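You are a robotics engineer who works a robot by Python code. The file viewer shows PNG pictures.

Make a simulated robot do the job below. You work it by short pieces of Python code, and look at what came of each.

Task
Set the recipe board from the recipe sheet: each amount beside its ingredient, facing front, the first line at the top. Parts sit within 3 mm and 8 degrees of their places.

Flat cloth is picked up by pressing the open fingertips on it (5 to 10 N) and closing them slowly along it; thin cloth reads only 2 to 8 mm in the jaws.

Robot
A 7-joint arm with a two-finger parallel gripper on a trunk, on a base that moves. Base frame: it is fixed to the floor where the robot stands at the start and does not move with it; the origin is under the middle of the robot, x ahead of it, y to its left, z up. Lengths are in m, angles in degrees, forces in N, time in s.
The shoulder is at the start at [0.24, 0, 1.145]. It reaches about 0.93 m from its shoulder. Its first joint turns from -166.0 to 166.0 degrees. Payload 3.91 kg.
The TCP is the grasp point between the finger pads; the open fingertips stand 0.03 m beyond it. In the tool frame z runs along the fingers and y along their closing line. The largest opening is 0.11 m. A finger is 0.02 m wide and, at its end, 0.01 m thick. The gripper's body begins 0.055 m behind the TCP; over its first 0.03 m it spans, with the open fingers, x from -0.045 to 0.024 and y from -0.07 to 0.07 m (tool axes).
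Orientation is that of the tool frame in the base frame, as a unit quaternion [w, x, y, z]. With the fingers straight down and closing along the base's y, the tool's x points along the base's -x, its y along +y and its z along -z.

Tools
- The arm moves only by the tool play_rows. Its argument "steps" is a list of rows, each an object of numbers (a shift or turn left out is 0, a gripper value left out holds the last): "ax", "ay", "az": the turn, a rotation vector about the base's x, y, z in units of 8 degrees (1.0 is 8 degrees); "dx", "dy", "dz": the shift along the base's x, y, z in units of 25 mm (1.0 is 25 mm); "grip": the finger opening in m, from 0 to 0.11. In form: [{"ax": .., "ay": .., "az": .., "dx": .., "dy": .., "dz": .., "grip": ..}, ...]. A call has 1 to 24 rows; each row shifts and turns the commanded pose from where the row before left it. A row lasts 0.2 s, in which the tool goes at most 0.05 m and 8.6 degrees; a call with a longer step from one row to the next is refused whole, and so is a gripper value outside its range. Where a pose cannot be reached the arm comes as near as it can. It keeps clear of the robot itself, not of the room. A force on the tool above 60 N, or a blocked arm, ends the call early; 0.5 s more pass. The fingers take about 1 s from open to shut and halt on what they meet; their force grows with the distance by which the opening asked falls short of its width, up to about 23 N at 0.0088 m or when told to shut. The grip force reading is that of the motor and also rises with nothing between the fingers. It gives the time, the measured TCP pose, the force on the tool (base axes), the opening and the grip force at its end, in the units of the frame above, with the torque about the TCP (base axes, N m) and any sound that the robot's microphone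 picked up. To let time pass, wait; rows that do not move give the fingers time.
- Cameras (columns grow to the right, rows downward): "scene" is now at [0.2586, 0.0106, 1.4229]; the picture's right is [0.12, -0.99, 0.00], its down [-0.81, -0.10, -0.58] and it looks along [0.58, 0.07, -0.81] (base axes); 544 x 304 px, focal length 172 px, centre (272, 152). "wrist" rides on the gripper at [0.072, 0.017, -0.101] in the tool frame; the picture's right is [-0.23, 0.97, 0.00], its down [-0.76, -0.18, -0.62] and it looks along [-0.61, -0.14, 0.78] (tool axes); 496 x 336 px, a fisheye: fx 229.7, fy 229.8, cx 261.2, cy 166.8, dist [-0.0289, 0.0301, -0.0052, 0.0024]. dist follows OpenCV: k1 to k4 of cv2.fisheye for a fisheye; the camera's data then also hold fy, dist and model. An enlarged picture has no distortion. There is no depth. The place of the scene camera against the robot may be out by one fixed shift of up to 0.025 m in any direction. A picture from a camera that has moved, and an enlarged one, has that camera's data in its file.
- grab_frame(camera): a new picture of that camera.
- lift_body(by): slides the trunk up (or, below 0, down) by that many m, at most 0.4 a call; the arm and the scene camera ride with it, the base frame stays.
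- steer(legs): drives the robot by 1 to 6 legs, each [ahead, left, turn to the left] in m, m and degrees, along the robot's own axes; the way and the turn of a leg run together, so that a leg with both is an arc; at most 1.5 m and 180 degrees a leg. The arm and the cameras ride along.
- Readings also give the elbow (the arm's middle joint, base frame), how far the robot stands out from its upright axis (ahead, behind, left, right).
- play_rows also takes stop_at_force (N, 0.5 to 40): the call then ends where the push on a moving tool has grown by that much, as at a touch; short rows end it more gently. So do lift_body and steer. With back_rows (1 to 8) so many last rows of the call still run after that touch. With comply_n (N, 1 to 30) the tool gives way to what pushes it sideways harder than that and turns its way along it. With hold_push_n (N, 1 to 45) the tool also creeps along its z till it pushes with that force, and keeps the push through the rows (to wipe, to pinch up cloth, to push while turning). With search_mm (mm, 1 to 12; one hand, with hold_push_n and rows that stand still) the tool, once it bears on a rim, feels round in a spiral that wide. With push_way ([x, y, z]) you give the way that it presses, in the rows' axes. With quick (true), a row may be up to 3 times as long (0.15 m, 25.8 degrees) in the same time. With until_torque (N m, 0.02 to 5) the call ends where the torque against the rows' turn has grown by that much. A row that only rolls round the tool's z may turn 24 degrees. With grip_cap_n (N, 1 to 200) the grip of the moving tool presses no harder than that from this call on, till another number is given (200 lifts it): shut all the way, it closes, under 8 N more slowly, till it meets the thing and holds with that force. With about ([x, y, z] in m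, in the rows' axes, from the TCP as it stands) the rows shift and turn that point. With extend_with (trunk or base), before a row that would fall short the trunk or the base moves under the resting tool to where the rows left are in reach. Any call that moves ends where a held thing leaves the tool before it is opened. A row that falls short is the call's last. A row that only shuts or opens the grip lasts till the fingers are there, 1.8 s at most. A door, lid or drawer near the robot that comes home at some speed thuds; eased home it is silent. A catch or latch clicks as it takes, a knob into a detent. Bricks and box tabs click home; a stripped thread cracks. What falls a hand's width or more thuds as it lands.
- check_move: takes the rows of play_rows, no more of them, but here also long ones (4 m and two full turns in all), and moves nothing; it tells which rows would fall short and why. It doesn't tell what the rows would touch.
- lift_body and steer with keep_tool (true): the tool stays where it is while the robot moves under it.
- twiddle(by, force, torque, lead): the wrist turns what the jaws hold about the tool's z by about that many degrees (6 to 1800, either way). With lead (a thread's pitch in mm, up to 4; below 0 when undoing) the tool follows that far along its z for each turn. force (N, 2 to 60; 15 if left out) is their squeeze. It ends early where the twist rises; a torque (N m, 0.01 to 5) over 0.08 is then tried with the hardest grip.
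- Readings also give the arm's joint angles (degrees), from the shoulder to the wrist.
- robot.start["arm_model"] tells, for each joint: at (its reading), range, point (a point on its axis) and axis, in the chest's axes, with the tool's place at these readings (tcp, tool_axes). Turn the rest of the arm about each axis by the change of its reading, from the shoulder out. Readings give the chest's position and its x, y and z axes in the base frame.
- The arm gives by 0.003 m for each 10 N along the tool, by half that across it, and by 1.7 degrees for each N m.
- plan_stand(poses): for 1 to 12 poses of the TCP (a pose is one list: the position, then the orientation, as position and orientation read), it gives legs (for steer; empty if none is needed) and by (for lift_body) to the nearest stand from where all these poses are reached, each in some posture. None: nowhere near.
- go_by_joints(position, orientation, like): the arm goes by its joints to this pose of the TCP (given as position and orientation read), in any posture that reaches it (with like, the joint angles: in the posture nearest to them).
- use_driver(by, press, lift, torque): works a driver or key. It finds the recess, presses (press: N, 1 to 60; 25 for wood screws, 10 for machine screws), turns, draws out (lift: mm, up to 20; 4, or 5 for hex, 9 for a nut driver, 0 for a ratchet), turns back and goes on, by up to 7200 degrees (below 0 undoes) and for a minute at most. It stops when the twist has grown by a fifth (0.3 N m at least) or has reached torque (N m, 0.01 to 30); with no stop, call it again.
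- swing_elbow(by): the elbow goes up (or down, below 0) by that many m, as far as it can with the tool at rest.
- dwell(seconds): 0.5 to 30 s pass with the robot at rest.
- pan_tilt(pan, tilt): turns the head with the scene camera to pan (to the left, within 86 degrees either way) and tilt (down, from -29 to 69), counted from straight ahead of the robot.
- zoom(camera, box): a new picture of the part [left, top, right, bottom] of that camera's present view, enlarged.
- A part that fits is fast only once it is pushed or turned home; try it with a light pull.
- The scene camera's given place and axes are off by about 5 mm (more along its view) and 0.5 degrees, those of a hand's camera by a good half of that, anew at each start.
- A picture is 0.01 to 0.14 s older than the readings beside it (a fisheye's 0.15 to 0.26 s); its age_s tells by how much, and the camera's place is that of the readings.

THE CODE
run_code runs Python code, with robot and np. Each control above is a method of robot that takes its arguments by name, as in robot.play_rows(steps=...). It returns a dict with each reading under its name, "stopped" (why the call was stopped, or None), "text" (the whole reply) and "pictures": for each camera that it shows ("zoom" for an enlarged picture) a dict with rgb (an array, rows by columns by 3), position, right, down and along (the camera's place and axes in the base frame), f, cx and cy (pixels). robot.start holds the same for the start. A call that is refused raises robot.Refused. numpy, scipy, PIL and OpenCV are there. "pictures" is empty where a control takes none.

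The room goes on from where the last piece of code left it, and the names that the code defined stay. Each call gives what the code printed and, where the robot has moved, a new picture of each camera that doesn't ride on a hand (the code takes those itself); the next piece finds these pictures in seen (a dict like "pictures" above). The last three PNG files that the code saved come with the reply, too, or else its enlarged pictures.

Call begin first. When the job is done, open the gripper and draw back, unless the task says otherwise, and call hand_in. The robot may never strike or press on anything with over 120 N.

Request:
begin()

```text
The code runs in /workdir/runs/start0.
time_s: 0.0
position: [0.4889, 0.333, 1.1744]
orientation: [-0.002, 0.0, 1.0, -0.001]
wrist_force: [-0.1, -0.4, -0.3]
ft_torque: [-0.01, 0.01, -0.02]
finger_gap: 0.11
grasp_force: 0.1
joint angles: [-110.7, 105.7, 64.9, 108.5, -113.9, -107.6, -5.2]
elbow: [0.1493, 0.3327, 1.259]
trunk travel left (down, up): [-0.66, 0.023]
robot x, y, heading: [-0.0026, -0.0013, 0.1]
stands out: [0.534, 0.34, 0.412, 0.34]
chest position: [0.1399, -0.0005, 1.1438]
chest axes: [[1.0, 0.0, 0.0], [0.0, 1.0, 0.0], [0.0, 0.0, 1.0]]
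head pan, tilt: [6.8, 54.5]
at 0 s; pictures: scene
```

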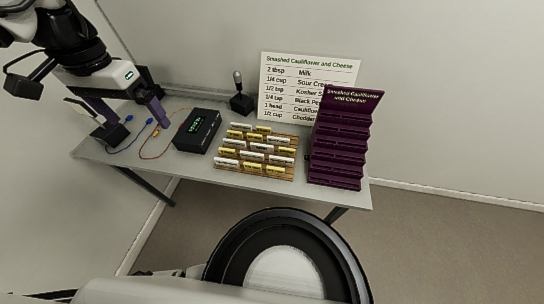

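```python
from PIL import Image
print(robot.start.keys())
print(robot.start['arm_model'])
print({k:v for k,v in robot.start['pictures']['scene'].items() if k!='rgb'})
r=robot.zoom(camera='scene',box=[250,40,390,130])
Image.fromarray(r['pictures']['zoom']['rgb']).save('a.png')
r=robot.zoom(camera='scene',box=[205,110,310,190])
Image.fromarray(r['pictures']['zoom']['rgb']).save('b.png')
r=robot.zoom(camera='scene',box=[280,80,400,200])
Image.fromarray(r['pictures']['zoom']['rgb']).save('c.png')
print(r['text'])
print({k:v for k,v in r['pictures']['zoom'].items() if k!='rgb'}, r['pictures']['zoom']['rgb'].shape)
```

```text
dict_keys(['stopped', 'text', 'time_s', 'position', 'orientation', 'wrist_force', 'ft_torque', 'finger_gap', 'grasp_force', 'joint angles', 'elbow', 'trunk travel left (down, up)', 'robot x, y, heading', 'stands out', 'chest position', 'chest axes', 'head pan, tilt', 'pictures', 'arm_model'])
{'at': [-110.66, 105.69, 64.89, 108.54, -113.9, -107.64, -5.15], 'range': [[-164.0, 164.0], [-66.0, 124.0], [-147.0, 147.0], [2.0, 147.0], [-164.0, 164.0], [-115.0, 115.0], [-172.0, 172.0]], 'point': [[0.1, 0.0, 0.1], [0.1, 0.0, 0.0], [0.0633, 0.0973, 0.0292], [0.009, 0.3318, 0.1118], [0.117, 0.3545, 0.1601], [0.3495, 0.3336, 0.2339], [0.3494, 0.3336, 0.1639]], 'axis': [[0.0, 0.0, -1.0], [0.9357, 0.3528, 0.0], [-0.3397, 0.9008, 0.2705], [0.3106, 0.3789, -0.8717], [0.9497, -0.0853, 0.3013], [-0.0894, -0.996, -0.0001], [-0.0018, 0.0002, -1.0]], 'slides': [False, False, False, False, False, False, False], 'tcp': [0.3492, 0.3336, 0.0289], 'tool_axes': [[-1.0, -0.0004, 0.0018], [-0.0004, 1.0, 0.0002], [-0.0018, 0.0002, -1.0]]}
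{'position': array([0.2586, 0.0106, 1.4229]), 'right': array([ 0.118, -0.993,  0.   ]), 'down': array([-0.808 , -0.096 , -0.5813]), 'along': array([ 0.5773,  0.0686, -0.8137]), 'f': 171.5, 'cx': 272.0, 'cy': 152.0, 'age_s': 0.049}
2.53 times; it has an f, cx and cy of its own
{'position': array([0.2586, 0.0106, 1.4229]), 'right': array([ 0.118, -0.993,  0.   ]), 'down': array([-0.808 , -0.096 , -0.5813]), 'along': array([ 0.5773,  0.0686, -0.8137]), 'f': 434.5, 'cx': 99.7, 'cy': 182.4, 'age_s': 0.049} (304, 544, 3)
at 0 s; pictures: a.png, b.png, c.png
```

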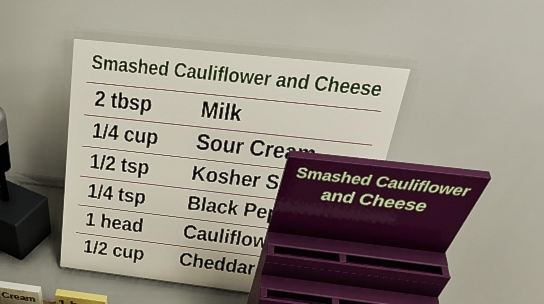

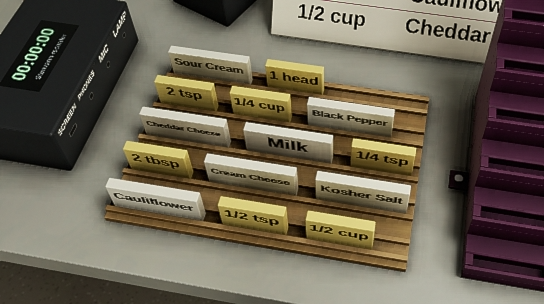

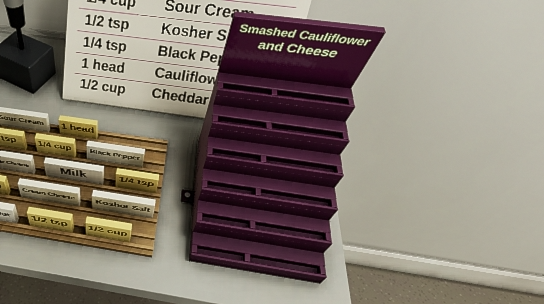

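```python
import cv2, pickle
from scipy.spatial.transform import Rotation as Rot
def save(p,name,scale=1):
    im=Image.fromarray(p['rgb'])
    if scale!=1: im=im.resize((int(im.width*scale),int(im.height*scale)),Image.LANCZOS)
    im.save(name)
def info(p): return {k:(np.round(v,4) if isinstance(v,np.ndarray) else v) for k,v in p.items() if k!='rgb'}
r=robot.grab_frame(camera='wrist')
w0=r['pictures']['wrist']; print(info(w0)); save(w0,'a.png',2)
r=robot.zoom(camera='scene',box=[300,140,372,195]); zs1=r['pictures']['zoom']; save(zs1,'b.png',2); print(info(zs1))
r=robot.zoom(camera='scene',box=[210,118,300,182]); zs2=r['pictures']['zoom']; save(zs2,'c.png',2); print(info(zs2))
```

```text
{'position': array([0.4169, 0.3508, 1.2739]), 'right': array([0.2279, 0.9737, 0.0013]), 'down': array([ 0.7626, -0.1793,  0.6216]), 'along': array([ 0.6055, -0.1406, -0.7834]), 'f': 229.7, 'cx': 261.2, 'cy': 166.8, 'fy': 229.8, 'dist': array([-0.0289,  0.0301, -0.0052,  0.0024]), 'model': 'fisheye', 'age_s': 0.187}
{'position': array([0.2586, 0.0106, 1.4229]), 'right': array([ 0.118, -0.993,  0.   ]), 'down': array([-0.808 , -0.096 , -0.5813]), 'along': array([ 0.5773,  0.0686, -0.8137]), 'f': 947.9, 'cx': -81.7, 'cy': 66.3, 'age_s': 0.049}
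{'position': array([0.2586, 0.0106, 1.4229]), 'right': array([ 0.118, -0.993,  0.   ]), 'down': array([-0.808 , -0.096 , -0.5813]), 'along': array([ 0.5773,  0.0686, -0.8137]), 'f': 814.6, 'cx': 352.8, 'cy': 161.5, 'age_s': 0.049}
at 0 s; pictures: a.png, b.png, c.png
```

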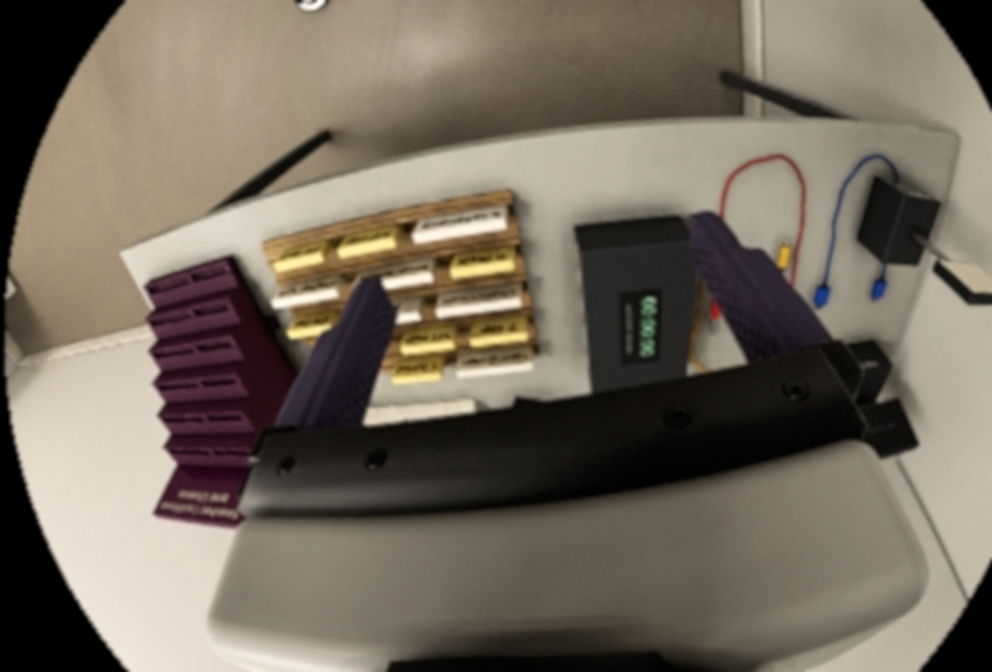

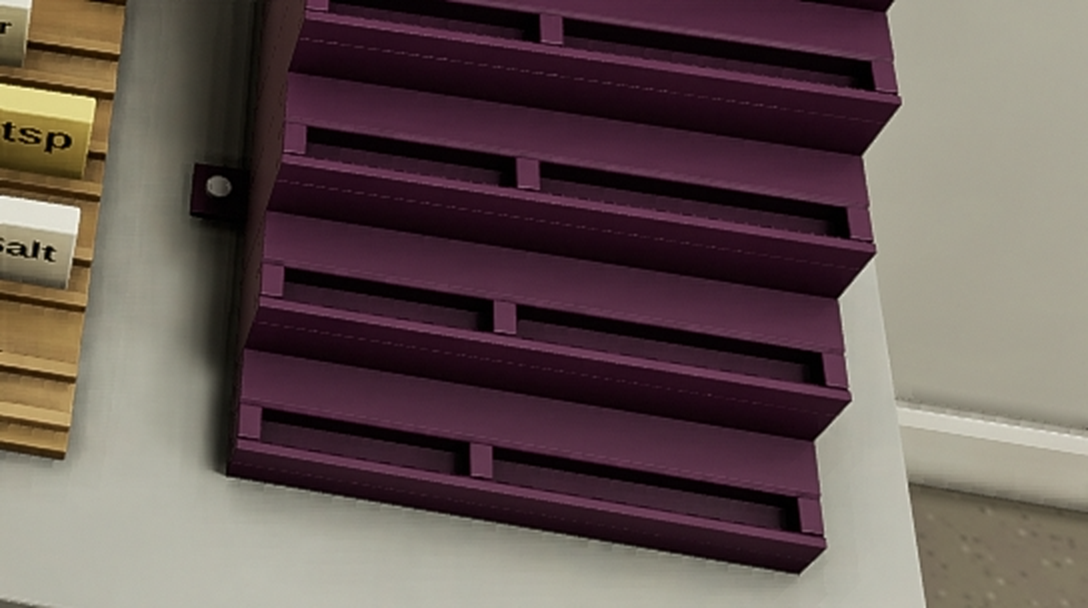

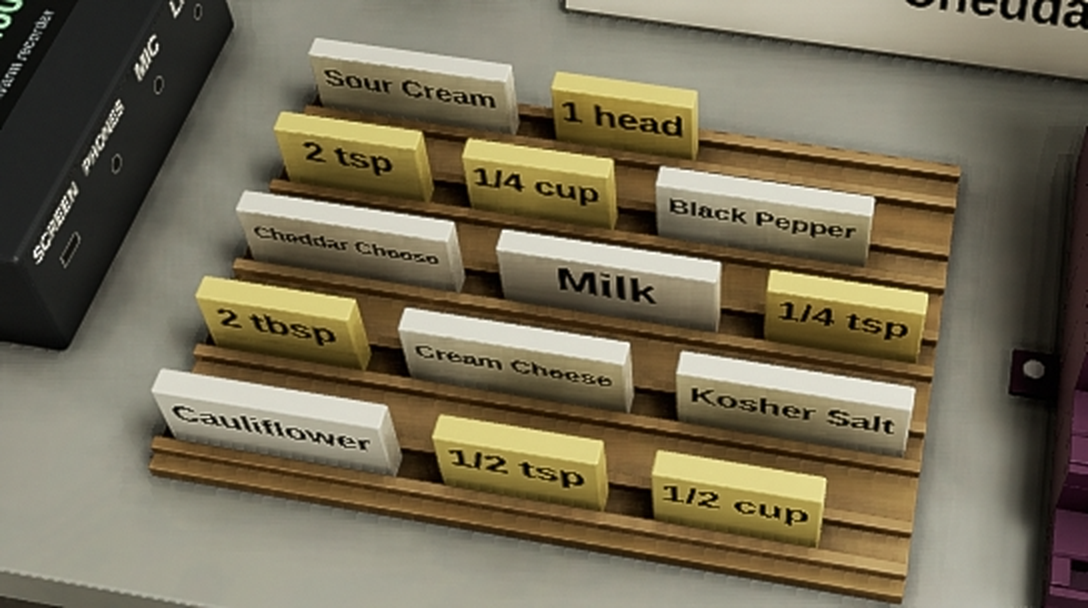

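```python
def ray(p,u,v):
    if p.get('model')=='fisheye':
        K=np.array([[p['f'],0,p['cx']],[0,p['fy'],p['cy']],[0,0,1]])
        xd=(u-p['cx'])/p['f']; yd=(v-p['cy'])/p['fy']
        td=np.hypot(xd,yd); k=p['dist']; t=td
        for _ in range(20):
            f=t*(1+k[0]*t**2+k[1]*t**4+k[2]*t**6+k[3]*t**8)-td
            df=1+3*k[0]*t**2+5*k[1]*t**4+7*k[2]*t**6+9*k[3]*t**8
            t-=f/df
        s=np.sin(t)/td if td>1e-9 else 1
        d=xd*s*p['right']+yd*s*p['down']+np.cos(t)*p['along']
    else:
        d=(u-p['cx'])/p['f']*p['right']+(v-p['cy'])/p['f']*p['down']+p['along']
    return np.array(p['position']),d/np.linalg.norm(d)
def proj(p,X):
    X=np.atleast_2d(X)-p['position']
    x=X@p['right'];y=X@p['down'];z=X@p['along']
    if p.get('model')=='fisheye':
        r=np.hypot(x,y); t=np.arctan2(r,z); k=p['dist']
        td=t*(1+k[0]*t**2+k[1]*t**4+k[2]*t**6+k[3]*t**8)
        return np.c_[p['cx']+p['f']*td*x/r,p['cy']+p['fy']*td*y/r]
    return np.c_[p['cx']+p['f']*x/z,p['cy']+p['f']*y/z]
def tri(rays):
    A=np.zeros((3,3));b=np.zeros(3)
    for o,d in rays:
        M=np.eye(3)-np.outer(d,d);A+=M;b+=M@o
    X=np.linalg.solve(A,b)
    return X,[float(np.linalg.norm(np.cross(X-o,d))) for o,d in rays]
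def onz(p,u,v,z):
    o,d=ray(p,u,v); return o+d*(z-o[2])/d[2]
np.set_printoptions(precision=4,suppress=True)
print('rack FL',tri([ray(zs2,75,235),ray(w0,256,95)]))
print('rack FR',tri([ray(zs2,452,300),ray(w0,131.5,120)]))
print('board FL',tri([ray(zs1,114,237),ray(w0,116,128)]))
print('caul TL',tri([ray(zs2,77,195),ray(w0,254,110)]))
s0=robot.start['pictures']['scene']
print('sign TR',tri([ray(s0,384,91),ray(w0,77,257)]))
print('table FR',tri([ray(s0,373,209),ray(w0,60,126)]))
print('table FL',tri([ray(s0,69,155),ray(w0,479,66)]))
```

```text
rack FL (array([0.5908, 0.2989, 0.7972]), [0.002898015632226681, 0.002898015632226596])
rack FR (array([ 0.5688, -0.0356,  0.7868]), [0.005921918392606049, 0.005921918392606151])
board FL (array([ 0.5699, -0.0945,  0.7903]), [0.0026492077045055266, 0.0026492077045055015])
caul TL (array([0.6082, 0.2912, 0.8369]), [0.002783660853402605, 0.002783660853402452])
sign TR (array([ 0.8004, -0.3066,  1.0634]), [0.008652817430007398, 0.008652817430007495])
table FR (array([ 0.4938, -0.3368,  0.7788]), [0.0065774241148575515, 0.006577424114857508])
table FL (array([0.5589, 0.8825, 0.8425]), [0.0031487681800251226, 0.003148768180025105])
at 0 s; pictures: none, as the robot has not moved
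```

```python
print('sheet BL',onz(s0,258,119,0.785), 'rack BR',onz(zs2,480,84,0.79),'rack BL',onz(zs2,156,50,0.79))
ST={'r':robot.start}
def q2R(q): return Rot.from_quat([q[1],q[2],q[3],q[0]])
def R2q(R):
    q=R.as_quat(); return [q[3],q[0],q[1],q[2]]
def cur():
    r=ST['r']; return np.array(r['position']),q2R(r['orientation'])
RDOWN=q2R([0,0,1,0])
def mkrows(p0,R0,p1,R1,step=0.04,astep=7.5,grip=None):
    d=np.array(p1)-p0; rv=np.degrees((R1*R0.inv()).as_rotvec())
    n=int(max(1,np.ceil(np.linalg.norm(d)/step),np.ceil(np.linalg.norm(rv)/astep)))
    row=dict(dx=d[0]/n/0.025,dy=d[1]/n/0.025,dz=d[2]/n/0.025,ax=rv[0]/n/8,ay=rv[1]/n/8,az=rv[2]/n/8)
    row={k:float(v) for k,v in row.items()}
    if grip is not None: row['grip']=float(grip)
    return [dict(row) for _ in range(n)]
def brief(r):
    return f"t={r['time_s']} pos={np.array(r['position'])} q={np.array(r['orientation'])} F={r['wrist_force']} T={r['ft_torque']} gap={r['finger_gap']} gf={r['grasp_force']} stop={r['stopped']}"
def play(rows,**kw):
    for i in range(0,len(rows),24):
        r=robot.play_rows(steps=rows[i:i+24],**kw); ST['r']=r
        if r['stopped']: break
    return r
def goto(p,R=None,step=0.04,astep=7.5,grip=None,verbose=True,**kw):
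    p0,R0=cur()
    if R is None: R=R0
    r=play(mkrows(p0,R0,p,R,step,astep,grip),**kw)
    if verbose: print(brief(r))
    return r
def check(p,R):
    p0,R0=cur()
    rows=mkrows(p0,R0,p,R,0.05,8.5)
    r=robot.check_move(steps=rows[:24]); return r['text']
print(check([0.66,0.13,1.05],RDOWN))
r=goto([0.66,0.13,1.05],RDOWN)
print(r['text']); print(r['pictures'].keys())
w1=robot.grab_frame(camera='wrist')['pictures']['wrist']; save(w1,'a.png',2)
```

```text
sheet BL [0.9159 0.1634 0.785 ] rack BR [ 0.8199 -0.0539  0.79  ] rack BL [0.8271 0.2879 0.79  ]
every row is in reach
t=2.2 pos=[0.661  0.1303 1.0504] q=[ 0.001 -0.001  1.     0.002] F=[-0.9, 0.5, -0.3] T=[0.01, -0.02, -0.05] gap=0.11 gf=0.1 stop=None
time_s: 2.2
position: [0.661, 0.1303, 1.0504]
orientation: [0.001, -0.001, 1.0, 0.002]
wrist_force: [-0.9, 0.5, -0.3]
ft_torque: [0.01, -0.02, -0.05]
finger_gap: 0.11
grasp_force: 0.1
joint angles: [-76.2, 107.6, 84.4, 113.4, -108.2, -88.1, -37.8]
elbow: [0.3543, 0.3234, 1.2555]
joints allow a turn about the tool's z of: [210.0, -70.0]
trunk travel left (down, up): [-0.66, 0.023]
robot x, y, heading: [-0.0026, -0.0013, 0.1]
stands out: [0.712, 0.34, 0.4, 0.34]
chest position: [0.1398, 0.0001, 1.1427]
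chest axes: [[1.0, 0.0001, 0.0002], [-0.0001, 1.0, -0.0002], [-0.0002, 0.0002, 1.0]]
head pan, tilt: [6.8, 54.5]
dict_keys([])
at 2 s; pictures: scene, a.png
```

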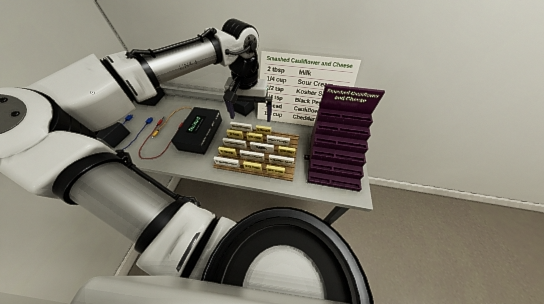

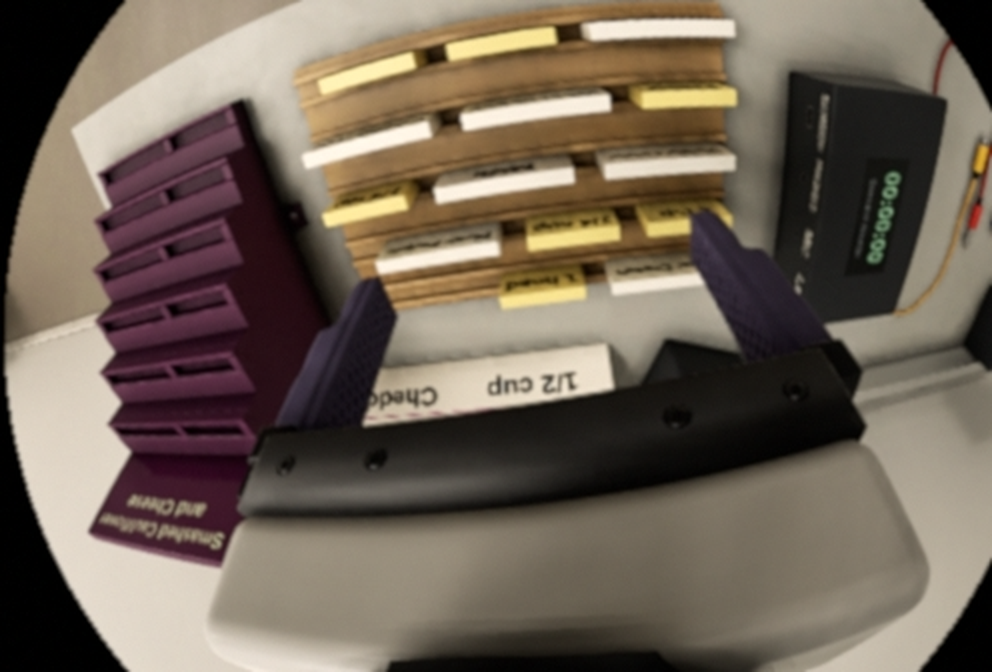

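```python
wz1=robot.zoom(camera='wrist',box=[140,0,380,160])['pictures']['zoom']; save(wz1,'a.png',2); print(info(wz1),wz1['rgb'].shape)
wz2=robot.zoom(camera='wrist',box=[30,40,180,290])['pictures']['zoom']; save(wz2,'b.png',2); print(info(wz2),wz2['rgb'].shape)
Rt=Rot.from_euler('y',-75,degrees=True)*RDOWN
print(Rt.as_matrix())
print(check([0.68,0.10,1.08],Rt))
```

```text
{'position': array([0.5886, 0.1476, 1.1491]), 'right': array([0.2258, 0.9742, 0.0039]), 'down': array([ 0.7606, -0.1787,  0.6242]), 'along': array([ 0.6088, -0.138 , -0.7813]), 'f': 337.4, 'cx': 251.0, 'cy': 425.5, 'age_s': 0.188} (496, 496, 3)
{'position': array([0.5886, 0.1476, 1.1491]), 'right': array([0.2258, 0.9742, 0.0039]), 'down': array([ 0.7606, -0.1787,  0.6242]), 'along': array([ 0.6088, -0.138 , -0.7813]), 'f': 115.6, 'cx': 247.8, 'cy': 247.8, 'age_s': 0.188} (496, 496, 3)
[[-0.2588  0.      0.9659]
 [ 0.      1.      0.    ]
 [-0.9659  0.     -0.2588]]
would fall short: row 9 (row 9: joint 4 at its end (1 is at the shoulder); short by 0.004 m and 7.0 degrees; the last pose is in reach with the trunk moved by -0.1 m; with extend_with the robot looks for a place from which the rows are in reach)
at 2 s; pictures: scene, a.png, b.png
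```

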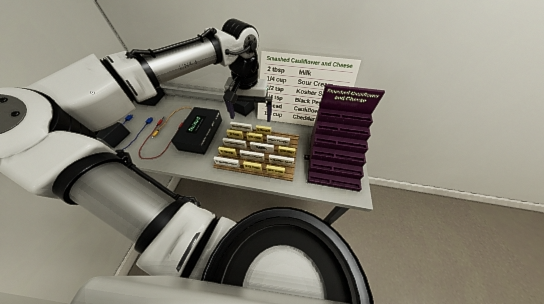

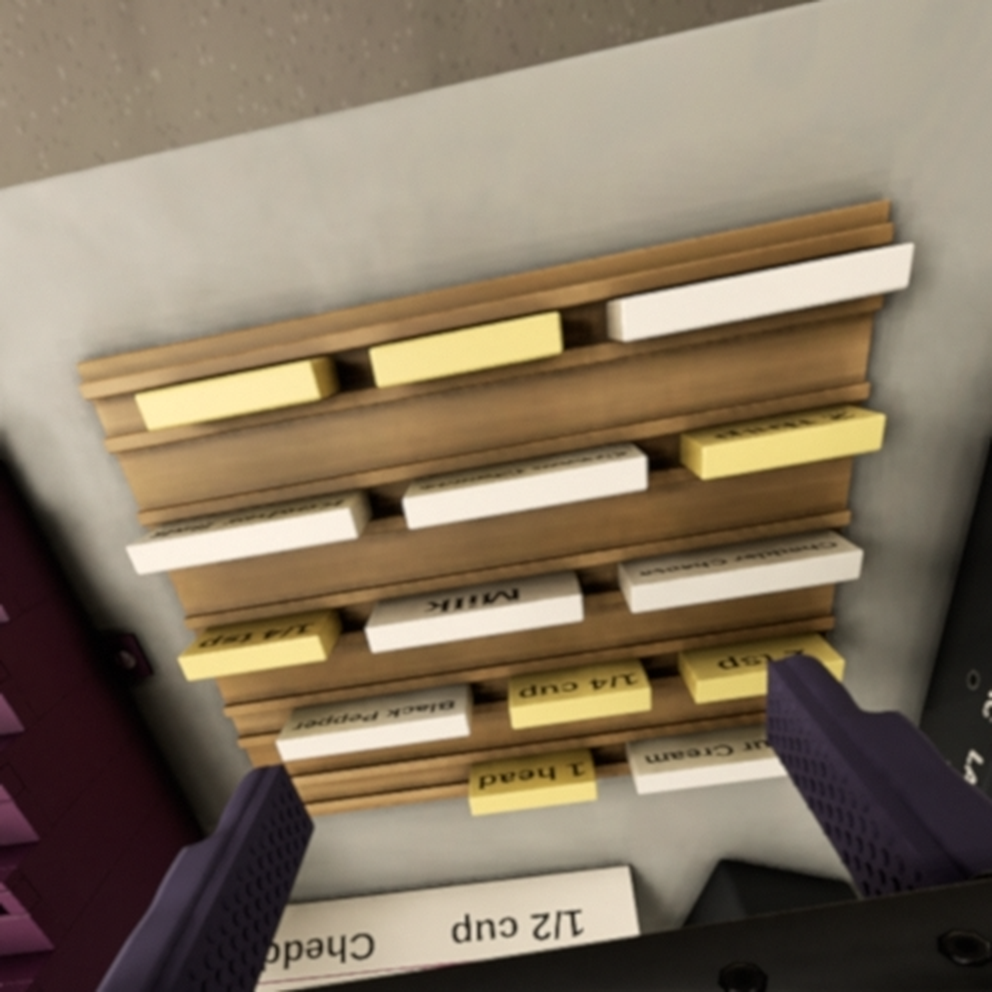

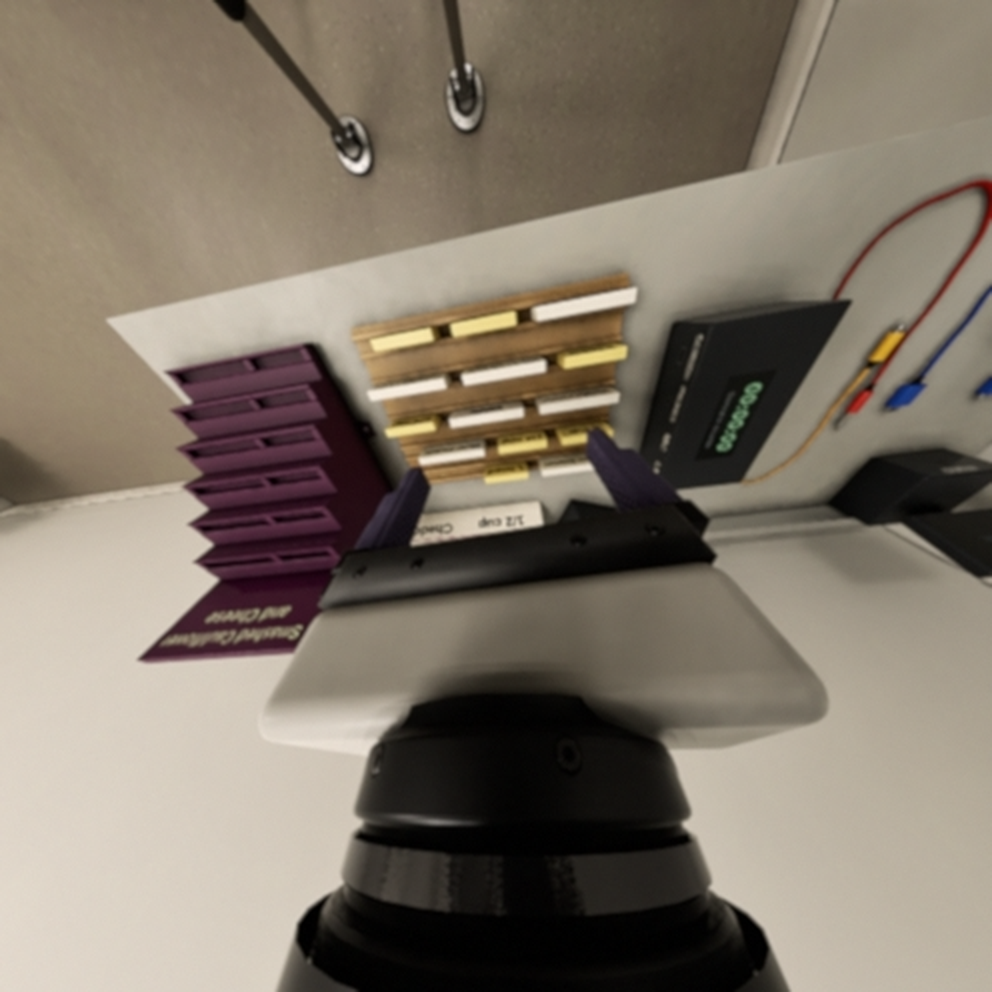

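```python
Rt=Rot.from_euler('y',-55,degrees=True)*RDOWN
print(check([0.70,0.11,1.08],Rt))
r=goto([0.70,0.11,1.08],Rt)
w2=robot.grab_frame(camera='wrist')['pictures']['wrist']; save(w2,'a.png',2)
wz3=robot.zoom(camera='wrist',box=[110,20,330,240])['pictures']['zoom']; 
Image.fromarray(wz3['rgb'][::-1,::-1]).resize((992,992),Image.LANCZOS).save('b.png')
```

```text
every row is in reach
t=4.4 pos=[0.7005 0.1089 1.0801] q=[0.464 0.001 0.886 0.   ] F=[-0.3, -1.0, 0.4] T=[0.03, -0.02, 0.02] gap=0.11 gf=0.1 stop=None
at 4 s; pictures: scene, a.png, b.png
```

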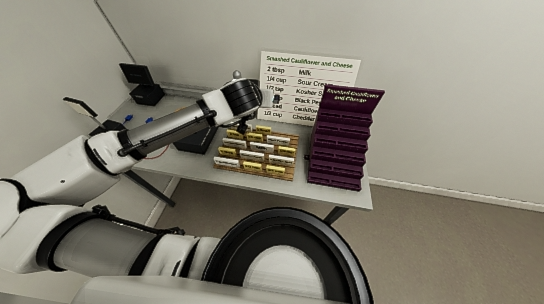

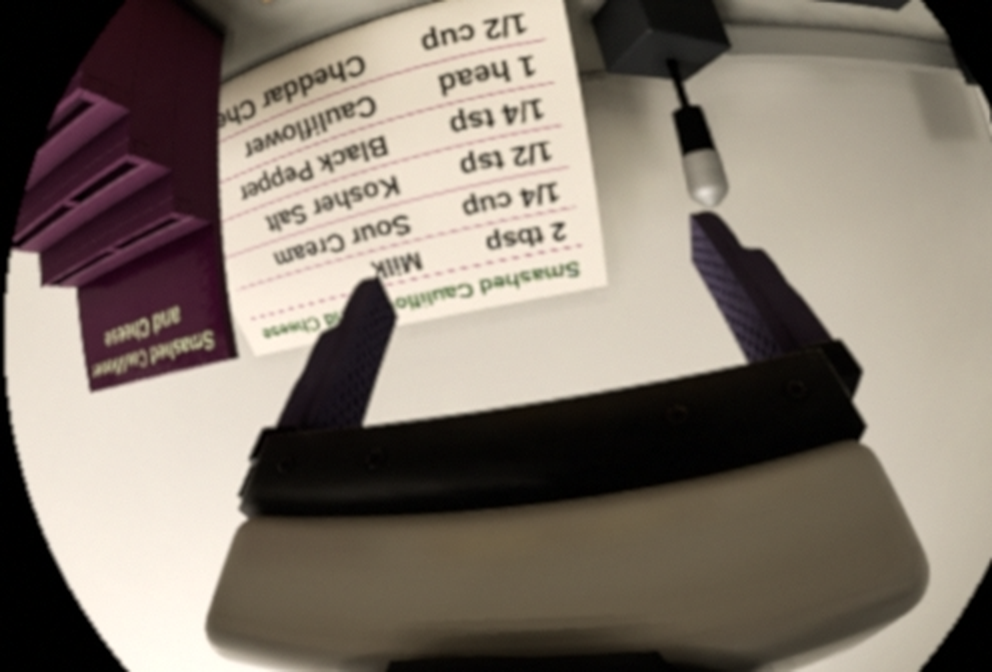

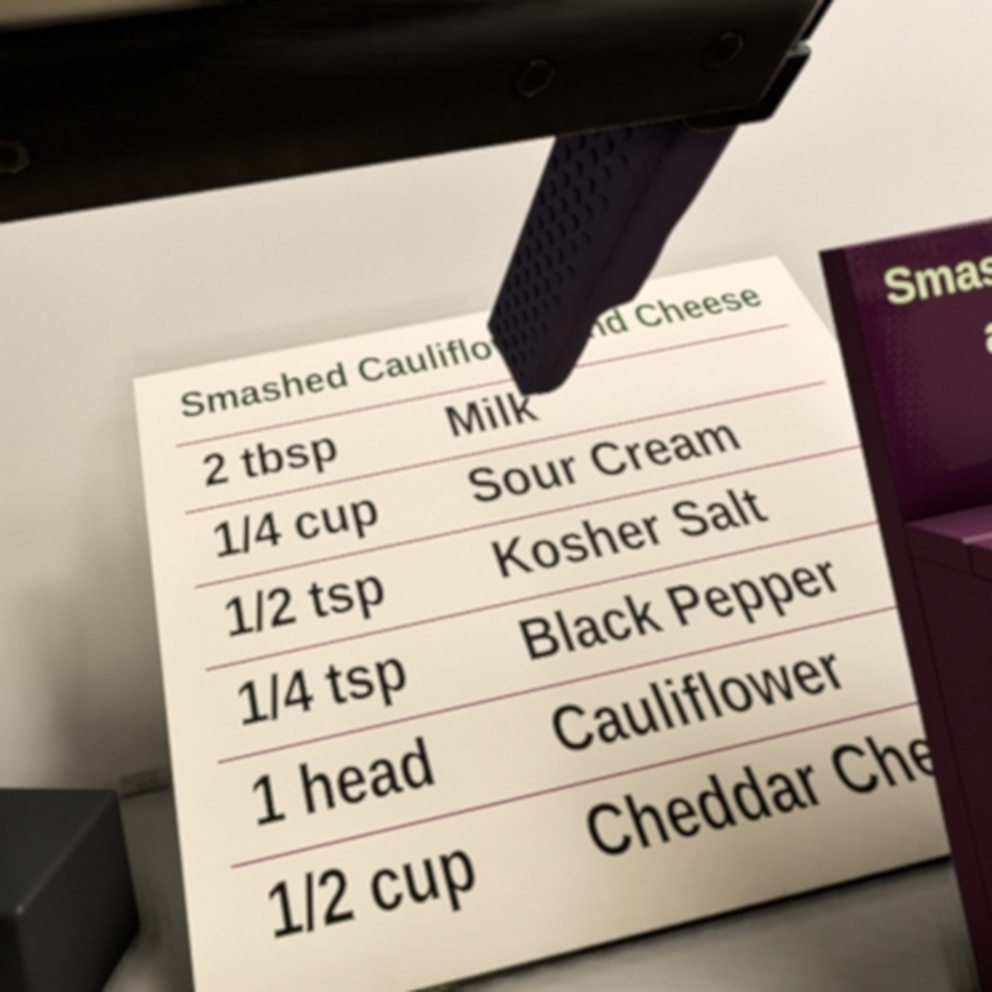

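```python
def wzoom(box): return robot.zoom(camera='wrist',box=box)['pictures']['zoom']
def szoom(box): return robot.zoom(camera='scene',box=box)['pictures']['zoom']
def wgrab(): return robot.grab_frame(camera='wrist')['pictures']['wrist']
goto([0.66,0.10,1.12],RDOWN)
print(check([0.66,-0.18,1.12],RDOWN))
r=goto([0.66,-0.18,1.12],RDOWN)
robot.dwell(seconds=0.5)
w3=wgrab(); save(w3,'a.png',2)
wz4=wzoom([160,10,360,210]); save(wz4,'b.png',2); print(info(wz4))
```

```text
t=6.4 pos=[0.6576 0.1016 1.1183] q=[-0.001  0.002  1.     0.   ] F=[-0.2, -0.4, 0.5] T=[0.06, 0.02, -0.01] gap=0.11 gf=0.1 stop=None
every row is in reach
t=8.5 pos=[ 0.6598 -0.179   1.1196] q=[-0.002 -0.002  1.    -0.002] F=[0.1, 0.2, -0.9] T=[0.02, 0.01, -0.02] gap=0.11 gf=0.2 stop=None
{'position': array([ 0.5876, -0.1621,  1.2195]), 'right': array([ 0.2245,  0.9744, -0.0059]), 'down': array([ 0.7625, -0.172 ,  0.6237]), 'along': array([ 0.6067, -0.1445, -0.7817]), 'f': 434.5, 'cx': 251.4, 'cy': 398.1, 'age_s': 0.193}
at 9 s; pictures: scene, a.png, b.png
```

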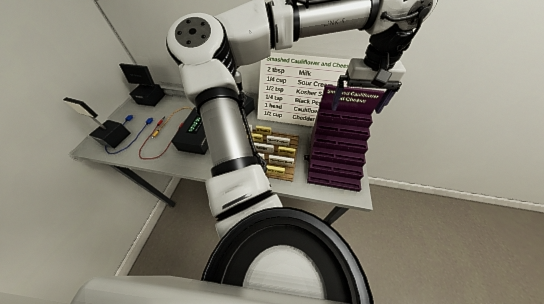

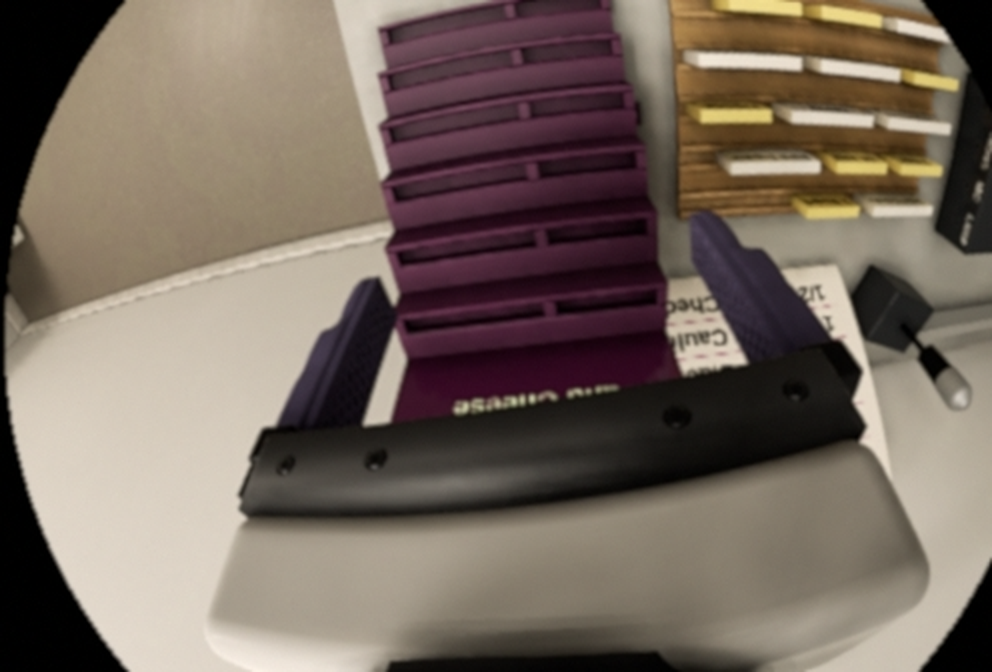

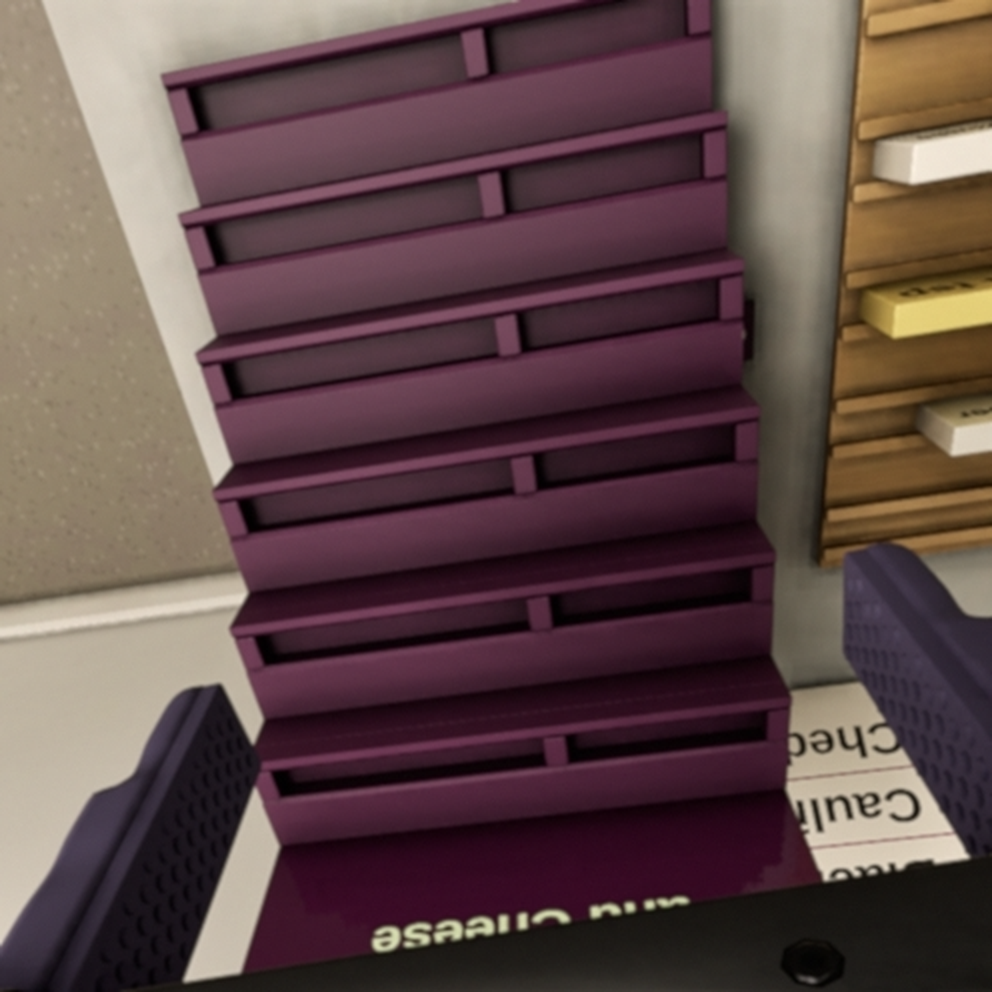

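```python
def RW(yaw=-3.0,side=-90): return Rot.from_euler('z',side+yaw,degrees=True)*RDOWN
V={}
def snap(name,box=[150,10,370,230]):
    r=robot.dwell(seconds=0.5); ST['r']=r
    p=wzoom(box); p['tcp']=np.array(r['position']); p['q']=np.array(r['orientation']); V[name]=p
    return p
wz4['tcp']=np.array(ST['r']['position']); wz4['q']=np.array(ST['r']['orientation']); V['b0']=wz4
print(check([0.64,-0.16,1.10],RW()))
r=goto([0.64,-0.16,1.10],RW()); print(r['text'])
p=snap('b1'); save(p,'a.png',2)
save(wgrab(),'b.png',2)
```

```text
every row is in reach
t=11.9 pos=[ 0.642  -0.1603  1.1001] q=[ 0.001  0.726  0.688 -0.001] F=[-0.4, 0.6, -0.5] T=[0.01, 0.01, -0.03] gap=0.11 gf=0.0 stop=None
time_s: 11.9
position: [0.642, -0.1603, 1.1001]
orientation: [0.001, 0.726, 0.688, -0.001]
wrist_force: [-0.4, 0.6, -0.5]
ft_torque: [0.01, 0.01, -0.03]
finger_gap: 0.11
grasp_force: 0.0
joint angles: [-36.0, 101.6, 73.0, 111.8, -107.5, -101.0, 13.7]
elbow: [0.5449, 0.1775, 1.2236]
joints allow a turn about the tool's z of: [160.0, -190.0]
trunk travel left (down, up): [-0.66, 0.023]
robot x, y, heading: [-0.0026, -0.0013, 0.1]
stands out: [0.712, 0.34, 0.34, 0.34]
chest position: [0.1411, -0.0007, 1.1444]
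chest axes: [[1.0, 0.0, -0.0001], [0.0, 1.0, 0.0], [0.0001, 0.0, 1.0]]
head pan, tilt: [6.8, 54.5]
at 12 s; pictures: scene, a.png, b.png
```

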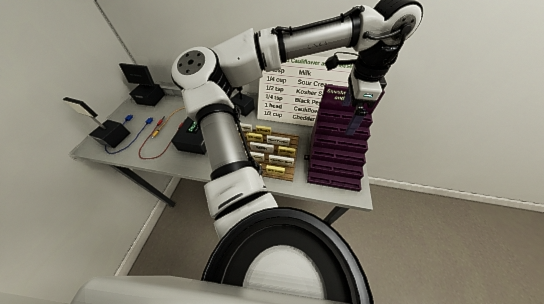

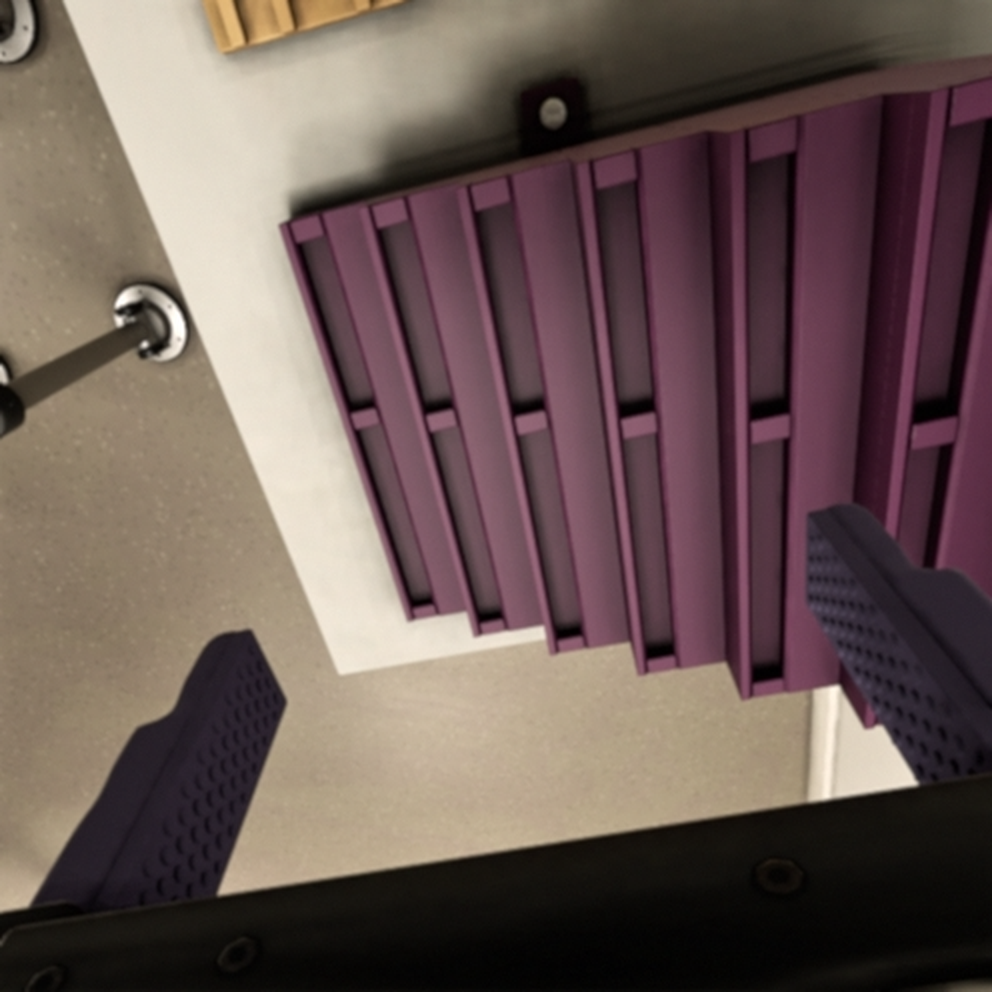

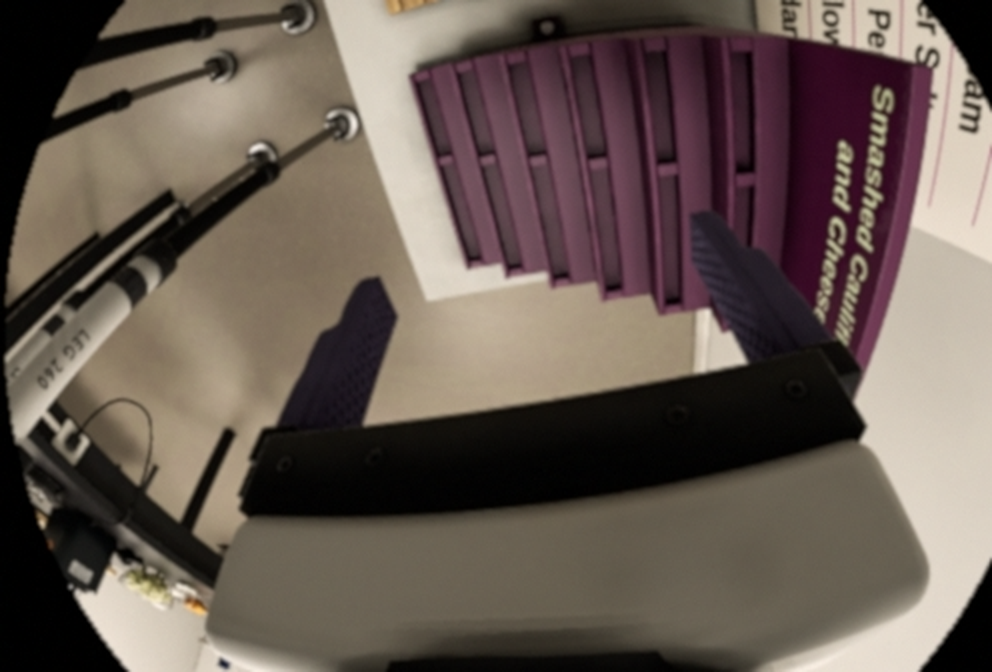

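```python
b0R=[(162,74),(178,213),(196,352),(213,490),(231,627),(254,764)]
b0L=[None,(726,112),(743,260),(759,405),(775,551),(791,696)]
b1L=[(279,224),(359,207),(457,186),(578,163),(730,131),(932,91)]
b1R=[(409,621),(474,636),(551,655),(639,675),(742,699),(866,728)]
def r2(p,uv): return ray(p,uv[0]/2,uv[1]/2)
for i in range(6):
    print(i,'R',tri([r2(V['b0'],b0R[i]),r2(V['b1'],b1R[i])]))
    if b0L[i]: print(i,'L',tri([r2(V['b0'],b0L[i]),r2(V['b1'],b1L[i])]))
goto([0.66,-0.06,1.10],RW())
p=snap('b2',[170,10,470,310]); save(p,'a.png',2)
goto([0.66,-0.20,1.12],RW(side=0),astep=7)
goto([0.64,-0.22,1.12],RW(side=60),astep=7)
p=snap('b3'); save(p,'b.png',2)
print(ST['r']['text'])
```

```text
0 R (array([ 0.5563, -0.2729,  0.8497]), [0.00204885787015699, 0.0020488578701569273])
1 R (array([ 0.5919, -0.2761,  0.8754]), [0.0015096565663200085, 0.0015096565663198262])
1 L (array([ 0.6058, -0.0991,  0.8804]), [0.0016296092805282187, 0.0016296092805282777])
2 R (array([ 0.6284, -0.2783,  0.9042]), [0.0016365093166119727, 0.0016365093166122392])
2 L (array([ 0.6416, -0.1015,  0.9076]), [0.0015364015878185434, 0.0015364015878184467])
3 R (array([ 0.6646, -0.2811,  0.9308]), [0.001212109674131943, 0.0012121096741317008])
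3 L (array([ 0.6769, -0.1044,  0.9353]), [0.0016426835676111636, 0.001642683567611282])
4 R (array([ 0.7005, -0.2829,  0.9589]), [0.0008274805059130596, 0.0008274805059130478])
4 L (array([ 0.7119, -0.1069,  0.9633]), [0.0011613402390956988, 0.001161340239095745])
5 R (array([ 0.7352, -0.2818,  0.9901]), [0.0007260011301183376, 0.0007260011301185808])
5 L (array([ 0.7465, -0.1097,  0.9916]), [0.0009133372400266583, 0.0009133372400267303])
t=13.4 pos=[ 0.6579 -0.0587  1.1007] q=[ 0.     0.727  0.687 -0.001] F=[-0.1, 0.1, 0.1] T=[0.0, -0.02, -0.01] gap=0.11 gf=0.1 stop=None
t=17.0 pos=[ 0.6635 -0.2009  1.1204] q=[-0.002  0.026  1.     0.003] F=[0.0, -0.8, 0.4] T=[0.02, -0.01, -0.03] gap=0.11 gf=0.1 stop=None
t=19.1 pos=[ 0.6388 -0.2193  1.1218] q=[ 0.002 -0.477  0.879  0.   ] F=[0.4, -0.5, 0.5] T=[0.01, 0.01, -0.01] gap=0.11 gf=0.1 stop=None
time_s: 19.6
position: [0.6391, -0.2192, 1.1217]
orientation: [0.003, -0.476, 0.879, -0.001]
wrist_force: [-0.9, -0.3, -0.7]
mean force: [-0.11, -0.14, -0.07]
ft_torque: [0.0, 0.03, -0.02]
finger_gap: 0.11
grasp_force: 0.1
joint angles: [-28.4, 110.6, 77.7, 106.2, -113.0, -95.4, -138.0]
elbow: [0.5503, 0.126, 1.2781]
trunk travel left (down, up): [-0.66, 0.023]
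robot x, y, heading: [-0.0026, -0.0013, 0.1]
stands out: [0.703, 0.34, 0.34, 0.34]
chest position: [0.1391, 0.0001, 1.1451]
chest axes: [[1.0, 0.0, 0.0], [0.0, 1.0, 0.0], [0.0, 0.0, 1.0]]
head pan, tilt: [6.8, 54.5]
at 20 s; pictures: scene, a.png, b.png
```

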